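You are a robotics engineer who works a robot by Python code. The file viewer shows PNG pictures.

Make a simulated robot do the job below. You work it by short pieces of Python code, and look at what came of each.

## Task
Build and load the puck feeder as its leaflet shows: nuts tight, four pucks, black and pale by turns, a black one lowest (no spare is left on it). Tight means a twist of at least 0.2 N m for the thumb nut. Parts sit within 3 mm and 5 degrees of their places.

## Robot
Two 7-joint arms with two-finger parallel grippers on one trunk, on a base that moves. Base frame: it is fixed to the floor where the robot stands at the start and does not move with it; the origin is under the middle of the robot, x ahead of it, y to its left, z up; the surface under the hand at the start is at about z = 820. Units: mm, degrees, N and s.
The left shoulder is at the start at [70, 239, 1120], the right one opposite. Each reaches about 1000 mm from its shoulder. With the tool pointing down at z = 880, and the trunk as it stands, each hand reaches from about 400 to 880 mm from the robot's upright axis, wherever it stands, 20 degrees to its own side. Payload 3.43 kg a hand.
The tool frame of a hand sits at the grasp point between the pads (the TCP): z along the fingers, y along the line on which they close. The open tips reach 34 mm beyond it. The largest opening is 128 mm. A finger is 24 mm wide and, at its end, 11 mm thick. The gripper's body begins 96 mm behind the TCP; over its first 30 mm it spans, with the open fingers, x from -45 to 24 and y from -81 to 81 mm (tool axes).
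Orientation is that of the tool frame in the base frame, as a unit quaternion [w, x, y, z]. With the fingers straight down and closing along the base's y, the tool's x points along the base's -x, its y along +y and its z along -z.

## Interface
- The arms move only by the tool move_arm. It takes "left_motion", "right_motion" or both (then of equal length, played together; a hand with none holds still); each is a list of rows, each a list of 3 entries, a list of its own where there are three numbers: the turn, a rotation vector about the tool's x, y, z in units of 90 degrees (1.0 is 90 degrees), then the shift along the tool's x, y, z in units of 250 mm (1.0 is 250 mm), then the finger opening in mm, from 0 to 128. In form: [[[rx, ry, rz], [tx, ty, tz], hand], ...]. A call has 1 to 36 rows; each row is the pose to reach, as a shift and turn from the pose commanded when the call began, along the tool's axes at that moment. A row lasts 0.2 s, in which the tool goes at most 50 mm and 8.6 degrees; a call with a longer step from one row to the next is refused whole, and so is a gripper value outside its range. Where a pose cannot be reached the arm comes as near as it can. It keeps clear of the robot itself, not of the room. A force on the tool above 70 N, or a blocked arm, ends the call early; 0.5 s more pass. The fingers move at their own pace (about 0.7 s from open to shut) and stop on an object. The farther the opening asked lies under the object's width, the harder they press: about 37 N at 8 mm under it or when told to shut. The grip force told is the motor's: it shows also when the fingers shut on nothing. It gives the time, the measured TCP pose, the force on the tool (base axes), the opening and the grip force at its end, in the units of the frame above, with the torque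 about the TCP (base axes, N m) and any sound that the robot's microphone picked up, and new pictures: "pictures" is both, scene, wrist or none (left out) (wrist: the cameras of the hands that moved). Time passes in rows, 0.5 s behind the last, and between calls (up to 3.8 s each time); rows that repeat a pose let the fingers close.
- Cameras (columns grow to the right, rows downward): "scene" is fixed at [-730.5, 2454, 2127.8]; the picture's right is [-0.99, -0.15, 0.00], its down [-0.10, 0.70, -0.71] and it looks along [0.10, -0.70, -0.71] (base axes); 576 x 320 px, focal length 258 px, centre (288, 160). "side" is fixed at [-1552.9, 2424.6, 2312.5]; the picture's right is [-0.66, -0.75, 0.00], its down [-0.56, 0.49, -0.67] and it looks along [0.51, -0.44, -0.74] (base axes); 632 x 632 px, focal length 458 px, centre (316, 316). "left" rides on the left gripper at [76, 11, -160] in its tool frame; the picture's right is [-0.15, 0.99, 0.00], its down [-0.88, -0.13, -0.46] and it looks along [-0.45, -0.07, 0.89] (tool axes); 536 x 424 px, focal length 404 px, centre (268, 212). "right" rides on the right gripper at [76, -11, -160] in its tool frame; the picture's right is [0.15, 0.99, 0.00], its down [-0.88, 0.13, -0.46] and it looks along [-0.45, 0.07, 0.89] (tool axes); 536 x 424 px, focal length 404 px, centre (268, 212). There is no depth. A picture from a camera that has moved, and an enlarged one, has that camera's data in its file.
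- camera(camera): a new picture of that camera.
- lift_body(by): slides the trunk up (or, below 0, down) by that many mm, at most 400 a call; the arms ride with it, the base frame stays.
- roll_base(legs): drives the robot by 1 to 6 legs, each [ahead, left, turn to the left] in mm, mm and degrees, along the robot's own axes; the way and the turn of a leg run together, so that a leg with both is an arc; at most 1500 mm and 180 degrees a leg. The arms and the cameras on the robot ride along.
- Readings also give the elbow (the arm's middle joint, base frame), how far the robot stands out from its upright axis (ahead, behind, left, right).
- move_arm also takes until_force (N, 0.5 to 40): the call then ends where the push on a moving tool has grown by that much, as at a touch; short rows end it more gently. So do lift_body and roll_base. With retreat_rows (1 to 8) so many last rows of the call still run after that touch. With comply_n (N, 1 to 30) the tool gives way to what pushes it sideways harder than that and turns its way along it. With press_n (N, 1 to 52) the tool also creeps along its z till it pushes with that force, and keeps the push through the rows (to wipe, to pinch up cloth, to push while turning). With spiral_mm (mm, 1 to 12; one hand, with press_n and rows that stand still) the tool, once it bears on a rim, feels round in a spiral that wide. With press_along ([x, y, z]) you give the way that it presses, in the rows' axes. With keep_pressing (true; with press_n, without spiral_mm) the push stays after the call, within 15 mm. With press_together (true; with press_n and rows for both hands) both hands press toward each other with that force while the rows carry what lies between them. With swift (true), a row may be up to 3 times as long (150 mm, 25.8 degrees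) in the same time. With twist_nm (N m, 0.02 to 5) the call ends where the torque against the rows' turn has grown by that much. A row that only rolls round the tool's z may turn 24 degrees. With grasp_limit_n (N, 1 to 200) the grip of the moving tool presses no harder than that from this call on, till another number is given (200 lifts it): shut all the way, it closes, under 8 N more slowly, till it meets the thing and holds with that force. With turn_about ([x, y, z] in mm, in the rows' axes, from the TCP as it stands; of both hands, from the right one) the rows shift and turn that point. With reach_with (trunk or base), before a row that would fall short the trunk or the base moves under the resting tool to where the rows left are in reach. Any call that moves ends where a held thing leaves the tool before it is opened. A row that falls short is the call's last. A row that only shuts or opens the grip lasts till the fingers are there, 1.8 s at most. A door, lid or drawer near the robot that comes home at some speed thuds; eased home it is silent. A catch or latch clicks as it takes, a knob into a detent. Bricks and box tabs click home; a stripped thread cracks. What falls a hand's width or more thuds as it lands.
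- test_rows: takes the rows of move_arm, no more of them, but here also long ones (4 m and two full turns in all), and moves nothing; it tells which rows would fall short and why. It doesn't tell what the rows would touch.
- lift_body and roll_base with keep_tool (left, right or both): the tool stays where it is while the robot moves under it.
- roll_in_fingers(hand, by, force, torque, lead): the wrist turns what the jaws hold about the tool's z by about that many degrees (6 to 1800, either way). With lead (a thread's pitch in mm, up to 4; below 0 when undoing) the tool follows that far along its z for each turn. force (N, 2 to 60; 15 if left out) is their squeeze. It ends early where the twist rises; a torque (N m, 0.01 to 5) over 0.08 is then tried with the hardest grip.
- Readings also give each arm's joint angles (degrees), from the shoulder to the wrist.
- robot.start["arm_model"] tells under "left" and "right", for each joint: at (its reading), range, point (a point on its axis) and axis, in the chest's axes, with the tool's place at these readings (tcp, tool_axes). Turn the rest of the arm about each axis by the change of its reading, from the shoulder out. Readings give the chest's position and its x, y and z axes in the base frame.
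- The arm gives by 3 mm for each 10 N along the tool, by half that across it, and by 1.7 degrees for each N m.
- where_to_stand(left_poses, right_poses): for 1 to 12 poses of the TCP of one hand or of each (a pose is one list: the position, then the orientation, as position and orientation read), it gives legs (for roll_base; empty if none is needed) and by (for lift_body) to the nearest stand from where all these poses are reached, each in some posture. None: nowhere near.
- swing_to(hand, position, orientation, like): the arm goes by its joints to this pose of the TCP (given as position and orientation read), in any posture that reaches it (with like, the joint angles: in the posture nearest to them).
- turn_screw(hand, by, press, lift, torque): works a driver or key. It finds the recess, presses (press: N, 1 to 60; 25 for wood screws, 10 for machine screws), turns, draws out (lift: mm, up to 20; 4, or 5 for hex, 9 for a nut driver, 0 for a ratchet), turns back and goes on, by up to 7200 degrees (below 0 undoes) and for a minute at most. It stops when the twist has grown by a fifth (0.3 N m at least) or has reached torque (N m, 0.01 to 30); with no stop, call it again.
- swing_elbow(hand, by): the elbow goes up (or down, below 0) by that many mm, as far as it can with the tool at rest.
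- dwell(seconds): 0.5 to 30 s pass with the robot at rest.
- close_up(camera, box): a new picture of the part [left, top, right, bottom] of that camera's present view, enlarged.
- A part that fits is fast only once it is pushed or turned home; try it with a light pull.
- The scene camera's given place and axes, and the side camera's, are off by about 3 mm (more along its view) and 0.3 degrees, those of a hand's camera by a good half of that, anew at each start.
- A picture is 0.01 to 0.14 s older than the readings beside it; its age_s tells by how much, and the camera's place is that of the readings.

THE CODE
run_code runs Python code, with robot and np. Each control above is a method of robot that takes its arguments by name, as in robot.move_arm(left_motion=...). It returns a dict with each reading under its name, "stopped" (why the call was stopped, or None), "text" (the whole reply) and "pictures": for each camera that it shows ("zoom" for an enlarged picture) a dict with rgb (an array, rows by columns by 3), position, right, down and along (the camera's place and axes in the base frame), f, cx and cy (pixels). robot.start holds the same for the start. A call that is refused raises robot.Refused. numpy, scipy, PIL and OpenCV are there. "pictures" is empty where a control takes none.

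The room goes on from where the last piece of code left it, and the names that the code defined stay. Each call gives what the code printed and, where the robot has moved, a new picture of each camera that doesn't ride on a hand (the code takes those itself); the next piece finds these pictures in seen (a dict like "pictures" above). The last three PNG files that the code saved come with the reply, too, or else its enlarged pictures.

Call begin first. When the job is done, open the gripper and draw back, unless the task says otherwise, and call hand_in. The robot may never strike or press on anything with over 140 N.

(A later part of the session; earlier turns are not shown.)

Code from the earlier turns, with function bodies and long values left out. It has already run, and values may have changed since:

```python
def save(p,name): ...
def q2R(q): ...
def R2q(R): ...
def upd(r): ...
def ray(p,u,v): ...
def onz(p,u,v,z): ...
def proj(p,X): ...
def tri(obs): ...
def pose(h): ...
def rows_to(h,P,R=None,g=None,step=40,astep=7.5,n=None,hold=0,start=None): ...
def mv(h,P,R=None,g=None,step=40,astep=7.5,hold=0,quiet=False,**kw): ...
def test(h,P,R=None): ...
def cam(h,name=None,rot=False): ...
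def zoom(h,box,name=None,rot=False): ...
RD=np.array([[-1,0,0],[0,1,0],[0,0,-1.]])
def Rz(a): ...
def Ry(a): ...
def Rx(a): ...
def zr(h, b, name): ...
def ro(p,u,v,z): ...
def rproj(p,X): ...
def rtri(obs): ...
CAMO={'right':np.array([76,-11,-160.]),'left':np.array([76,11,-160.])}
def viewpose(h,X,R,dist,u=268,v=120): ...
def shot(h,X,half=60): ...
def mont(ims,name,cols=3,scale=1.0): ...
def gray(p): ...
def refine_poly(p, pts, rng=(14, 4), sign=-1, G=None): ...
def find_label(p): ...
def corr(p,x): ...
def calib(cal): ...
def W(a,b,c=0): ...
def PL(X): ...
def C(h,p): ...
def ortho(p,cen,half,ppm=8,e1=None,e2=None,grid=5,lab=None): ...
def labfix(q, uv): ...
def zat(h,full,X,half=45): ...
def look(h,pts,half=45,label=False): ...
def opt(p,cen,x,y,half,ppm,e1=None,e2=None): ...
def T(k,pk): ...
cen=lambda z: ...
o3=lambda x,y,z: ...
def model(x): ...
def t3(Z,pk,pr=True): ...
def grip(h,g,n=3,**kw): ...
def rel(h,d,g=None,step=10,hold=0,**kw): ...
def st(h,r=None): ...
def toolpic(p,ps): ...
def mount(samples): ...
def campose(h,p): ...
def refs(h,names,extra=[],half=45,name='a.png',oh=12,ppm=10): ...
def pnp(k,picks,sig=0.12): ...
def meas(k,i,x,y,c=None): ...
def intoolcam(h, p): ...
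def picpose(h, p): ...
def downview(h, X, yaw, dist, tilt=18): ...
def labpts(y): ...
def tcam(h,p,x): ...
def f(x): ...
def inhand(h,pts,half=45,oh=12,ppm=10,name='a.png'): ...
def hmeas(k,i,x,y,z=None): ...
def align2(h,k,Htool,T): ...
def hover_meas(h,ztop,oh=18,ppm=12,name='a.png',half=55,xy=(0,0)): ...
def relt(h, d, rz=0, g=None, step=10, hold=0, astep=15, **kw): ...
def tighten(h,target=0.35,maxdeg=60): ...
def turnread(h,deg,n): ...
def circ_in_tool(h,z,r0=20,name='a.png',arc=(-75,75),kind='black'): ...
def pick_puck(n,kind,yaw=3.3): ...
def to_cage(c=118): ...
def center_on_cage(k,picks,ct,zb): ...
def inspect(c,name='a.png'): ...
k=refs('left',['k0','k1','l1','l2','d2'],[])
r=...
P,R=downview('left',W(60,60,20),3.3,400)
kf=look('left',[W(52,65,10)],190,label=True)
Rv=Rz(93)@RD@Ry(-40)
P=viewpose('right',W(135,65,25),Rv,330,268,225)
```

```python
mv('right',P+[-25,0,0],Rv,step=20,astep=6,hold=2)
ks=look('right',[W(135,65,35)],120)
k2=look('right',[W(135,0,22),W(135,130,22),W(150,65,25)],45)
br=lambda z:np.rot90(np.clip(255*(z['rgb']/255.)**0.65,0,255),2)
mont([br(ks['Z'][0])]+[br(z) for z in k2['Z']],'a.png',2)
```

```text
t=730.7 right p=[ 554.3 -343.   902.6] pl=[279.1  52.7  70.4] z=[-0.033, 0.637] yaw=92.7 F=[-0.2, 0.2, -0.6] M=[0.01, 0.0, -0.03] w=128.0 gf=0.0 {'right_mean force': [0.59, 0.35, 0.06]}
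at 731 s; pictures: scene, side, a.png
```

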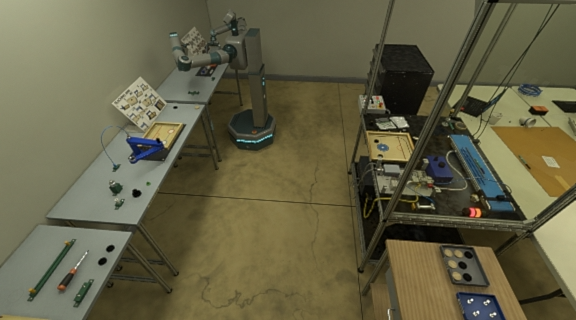

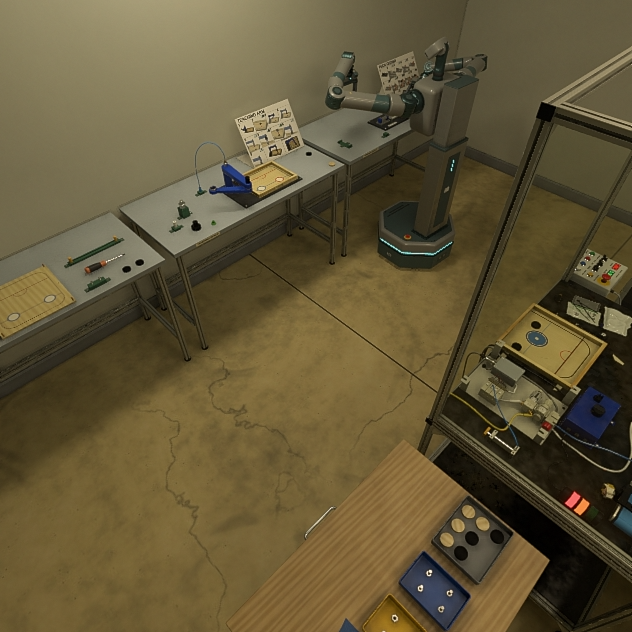

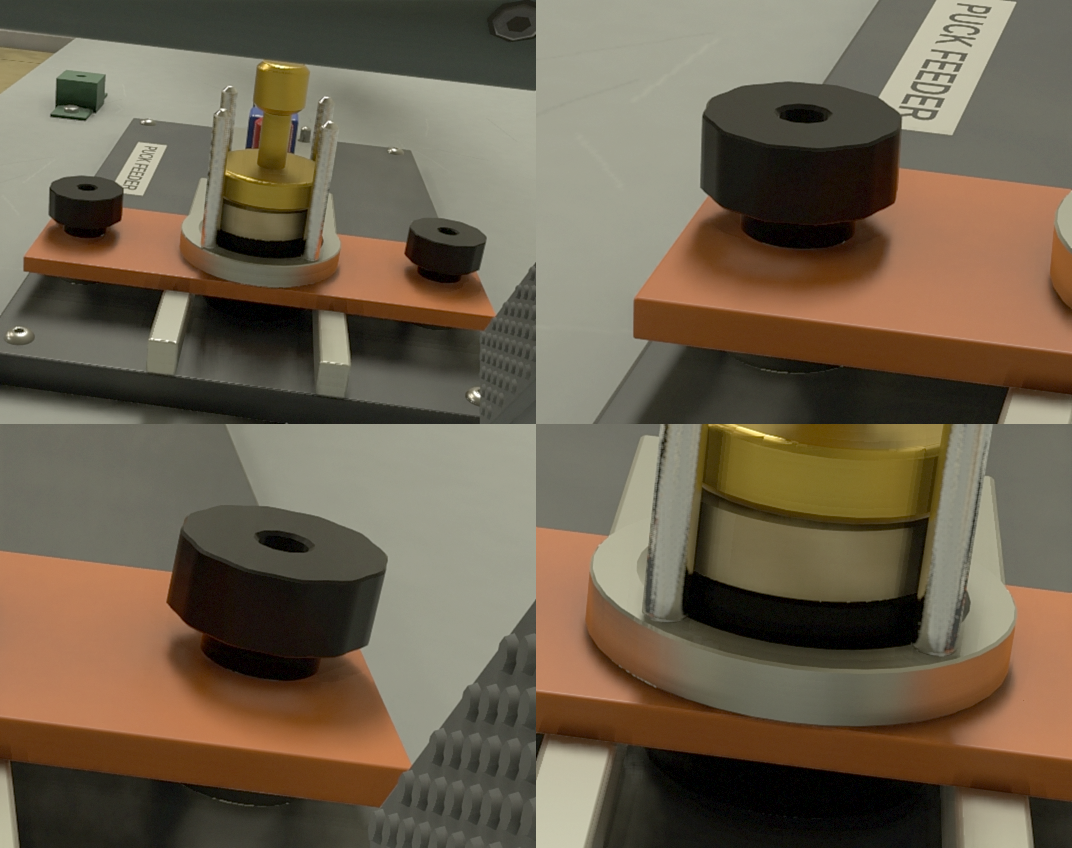

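```python
mv('right',[500,-420,1060],Rz(-260)@RD,step=20,astep=6,quiet=True)
relt('right',[0,0,0],rz=-180,astep=12)
st('left')
zoom('side',[290,40,440,190],'a.png')
```

```text
t=736.9 right p=[ 499.6 -420.6 1058.8] pl=[353.4  -6.4 226.6] z=[0.002, 0.006] yaw=-79.6 F=[-0.5, 0.1, -0.7] M=[0.01, 0.01, 0.0] w=128.0 gf=0.1
t=736.9 left p=[ 557.5  331.7 1090. ] pl=[-394.3   94.4  257.8] z=[-0.004, 0.002] yaw=0.2 F=[-0.1, -0.3, 0.0] M=[-0.01, -0.02, 0.01] w=127.9 gf=0.2
at 737 s; pictures: scene, side, a.png
```

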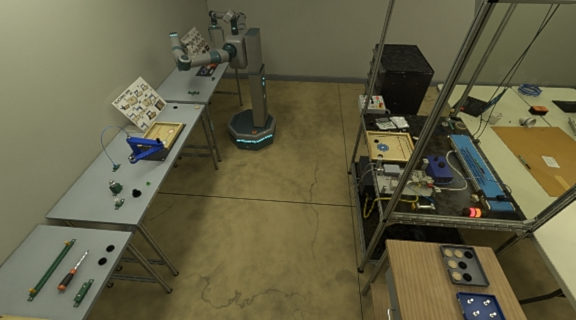

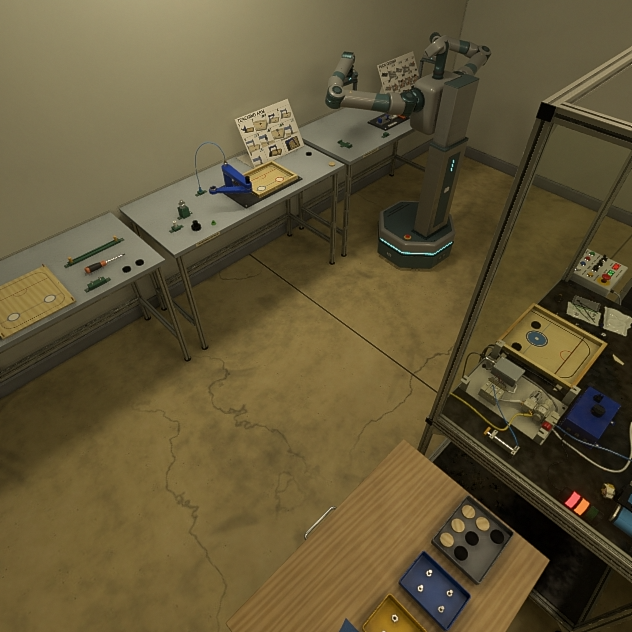

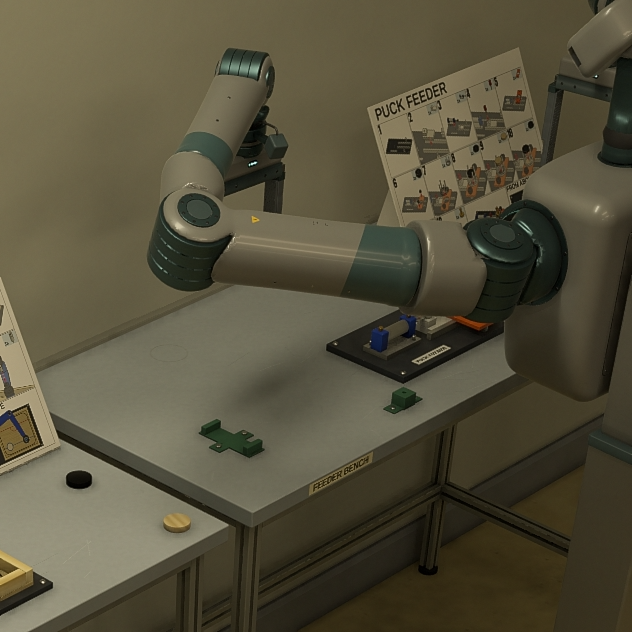

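Request:
hand_in()

```text
Handed in.
```

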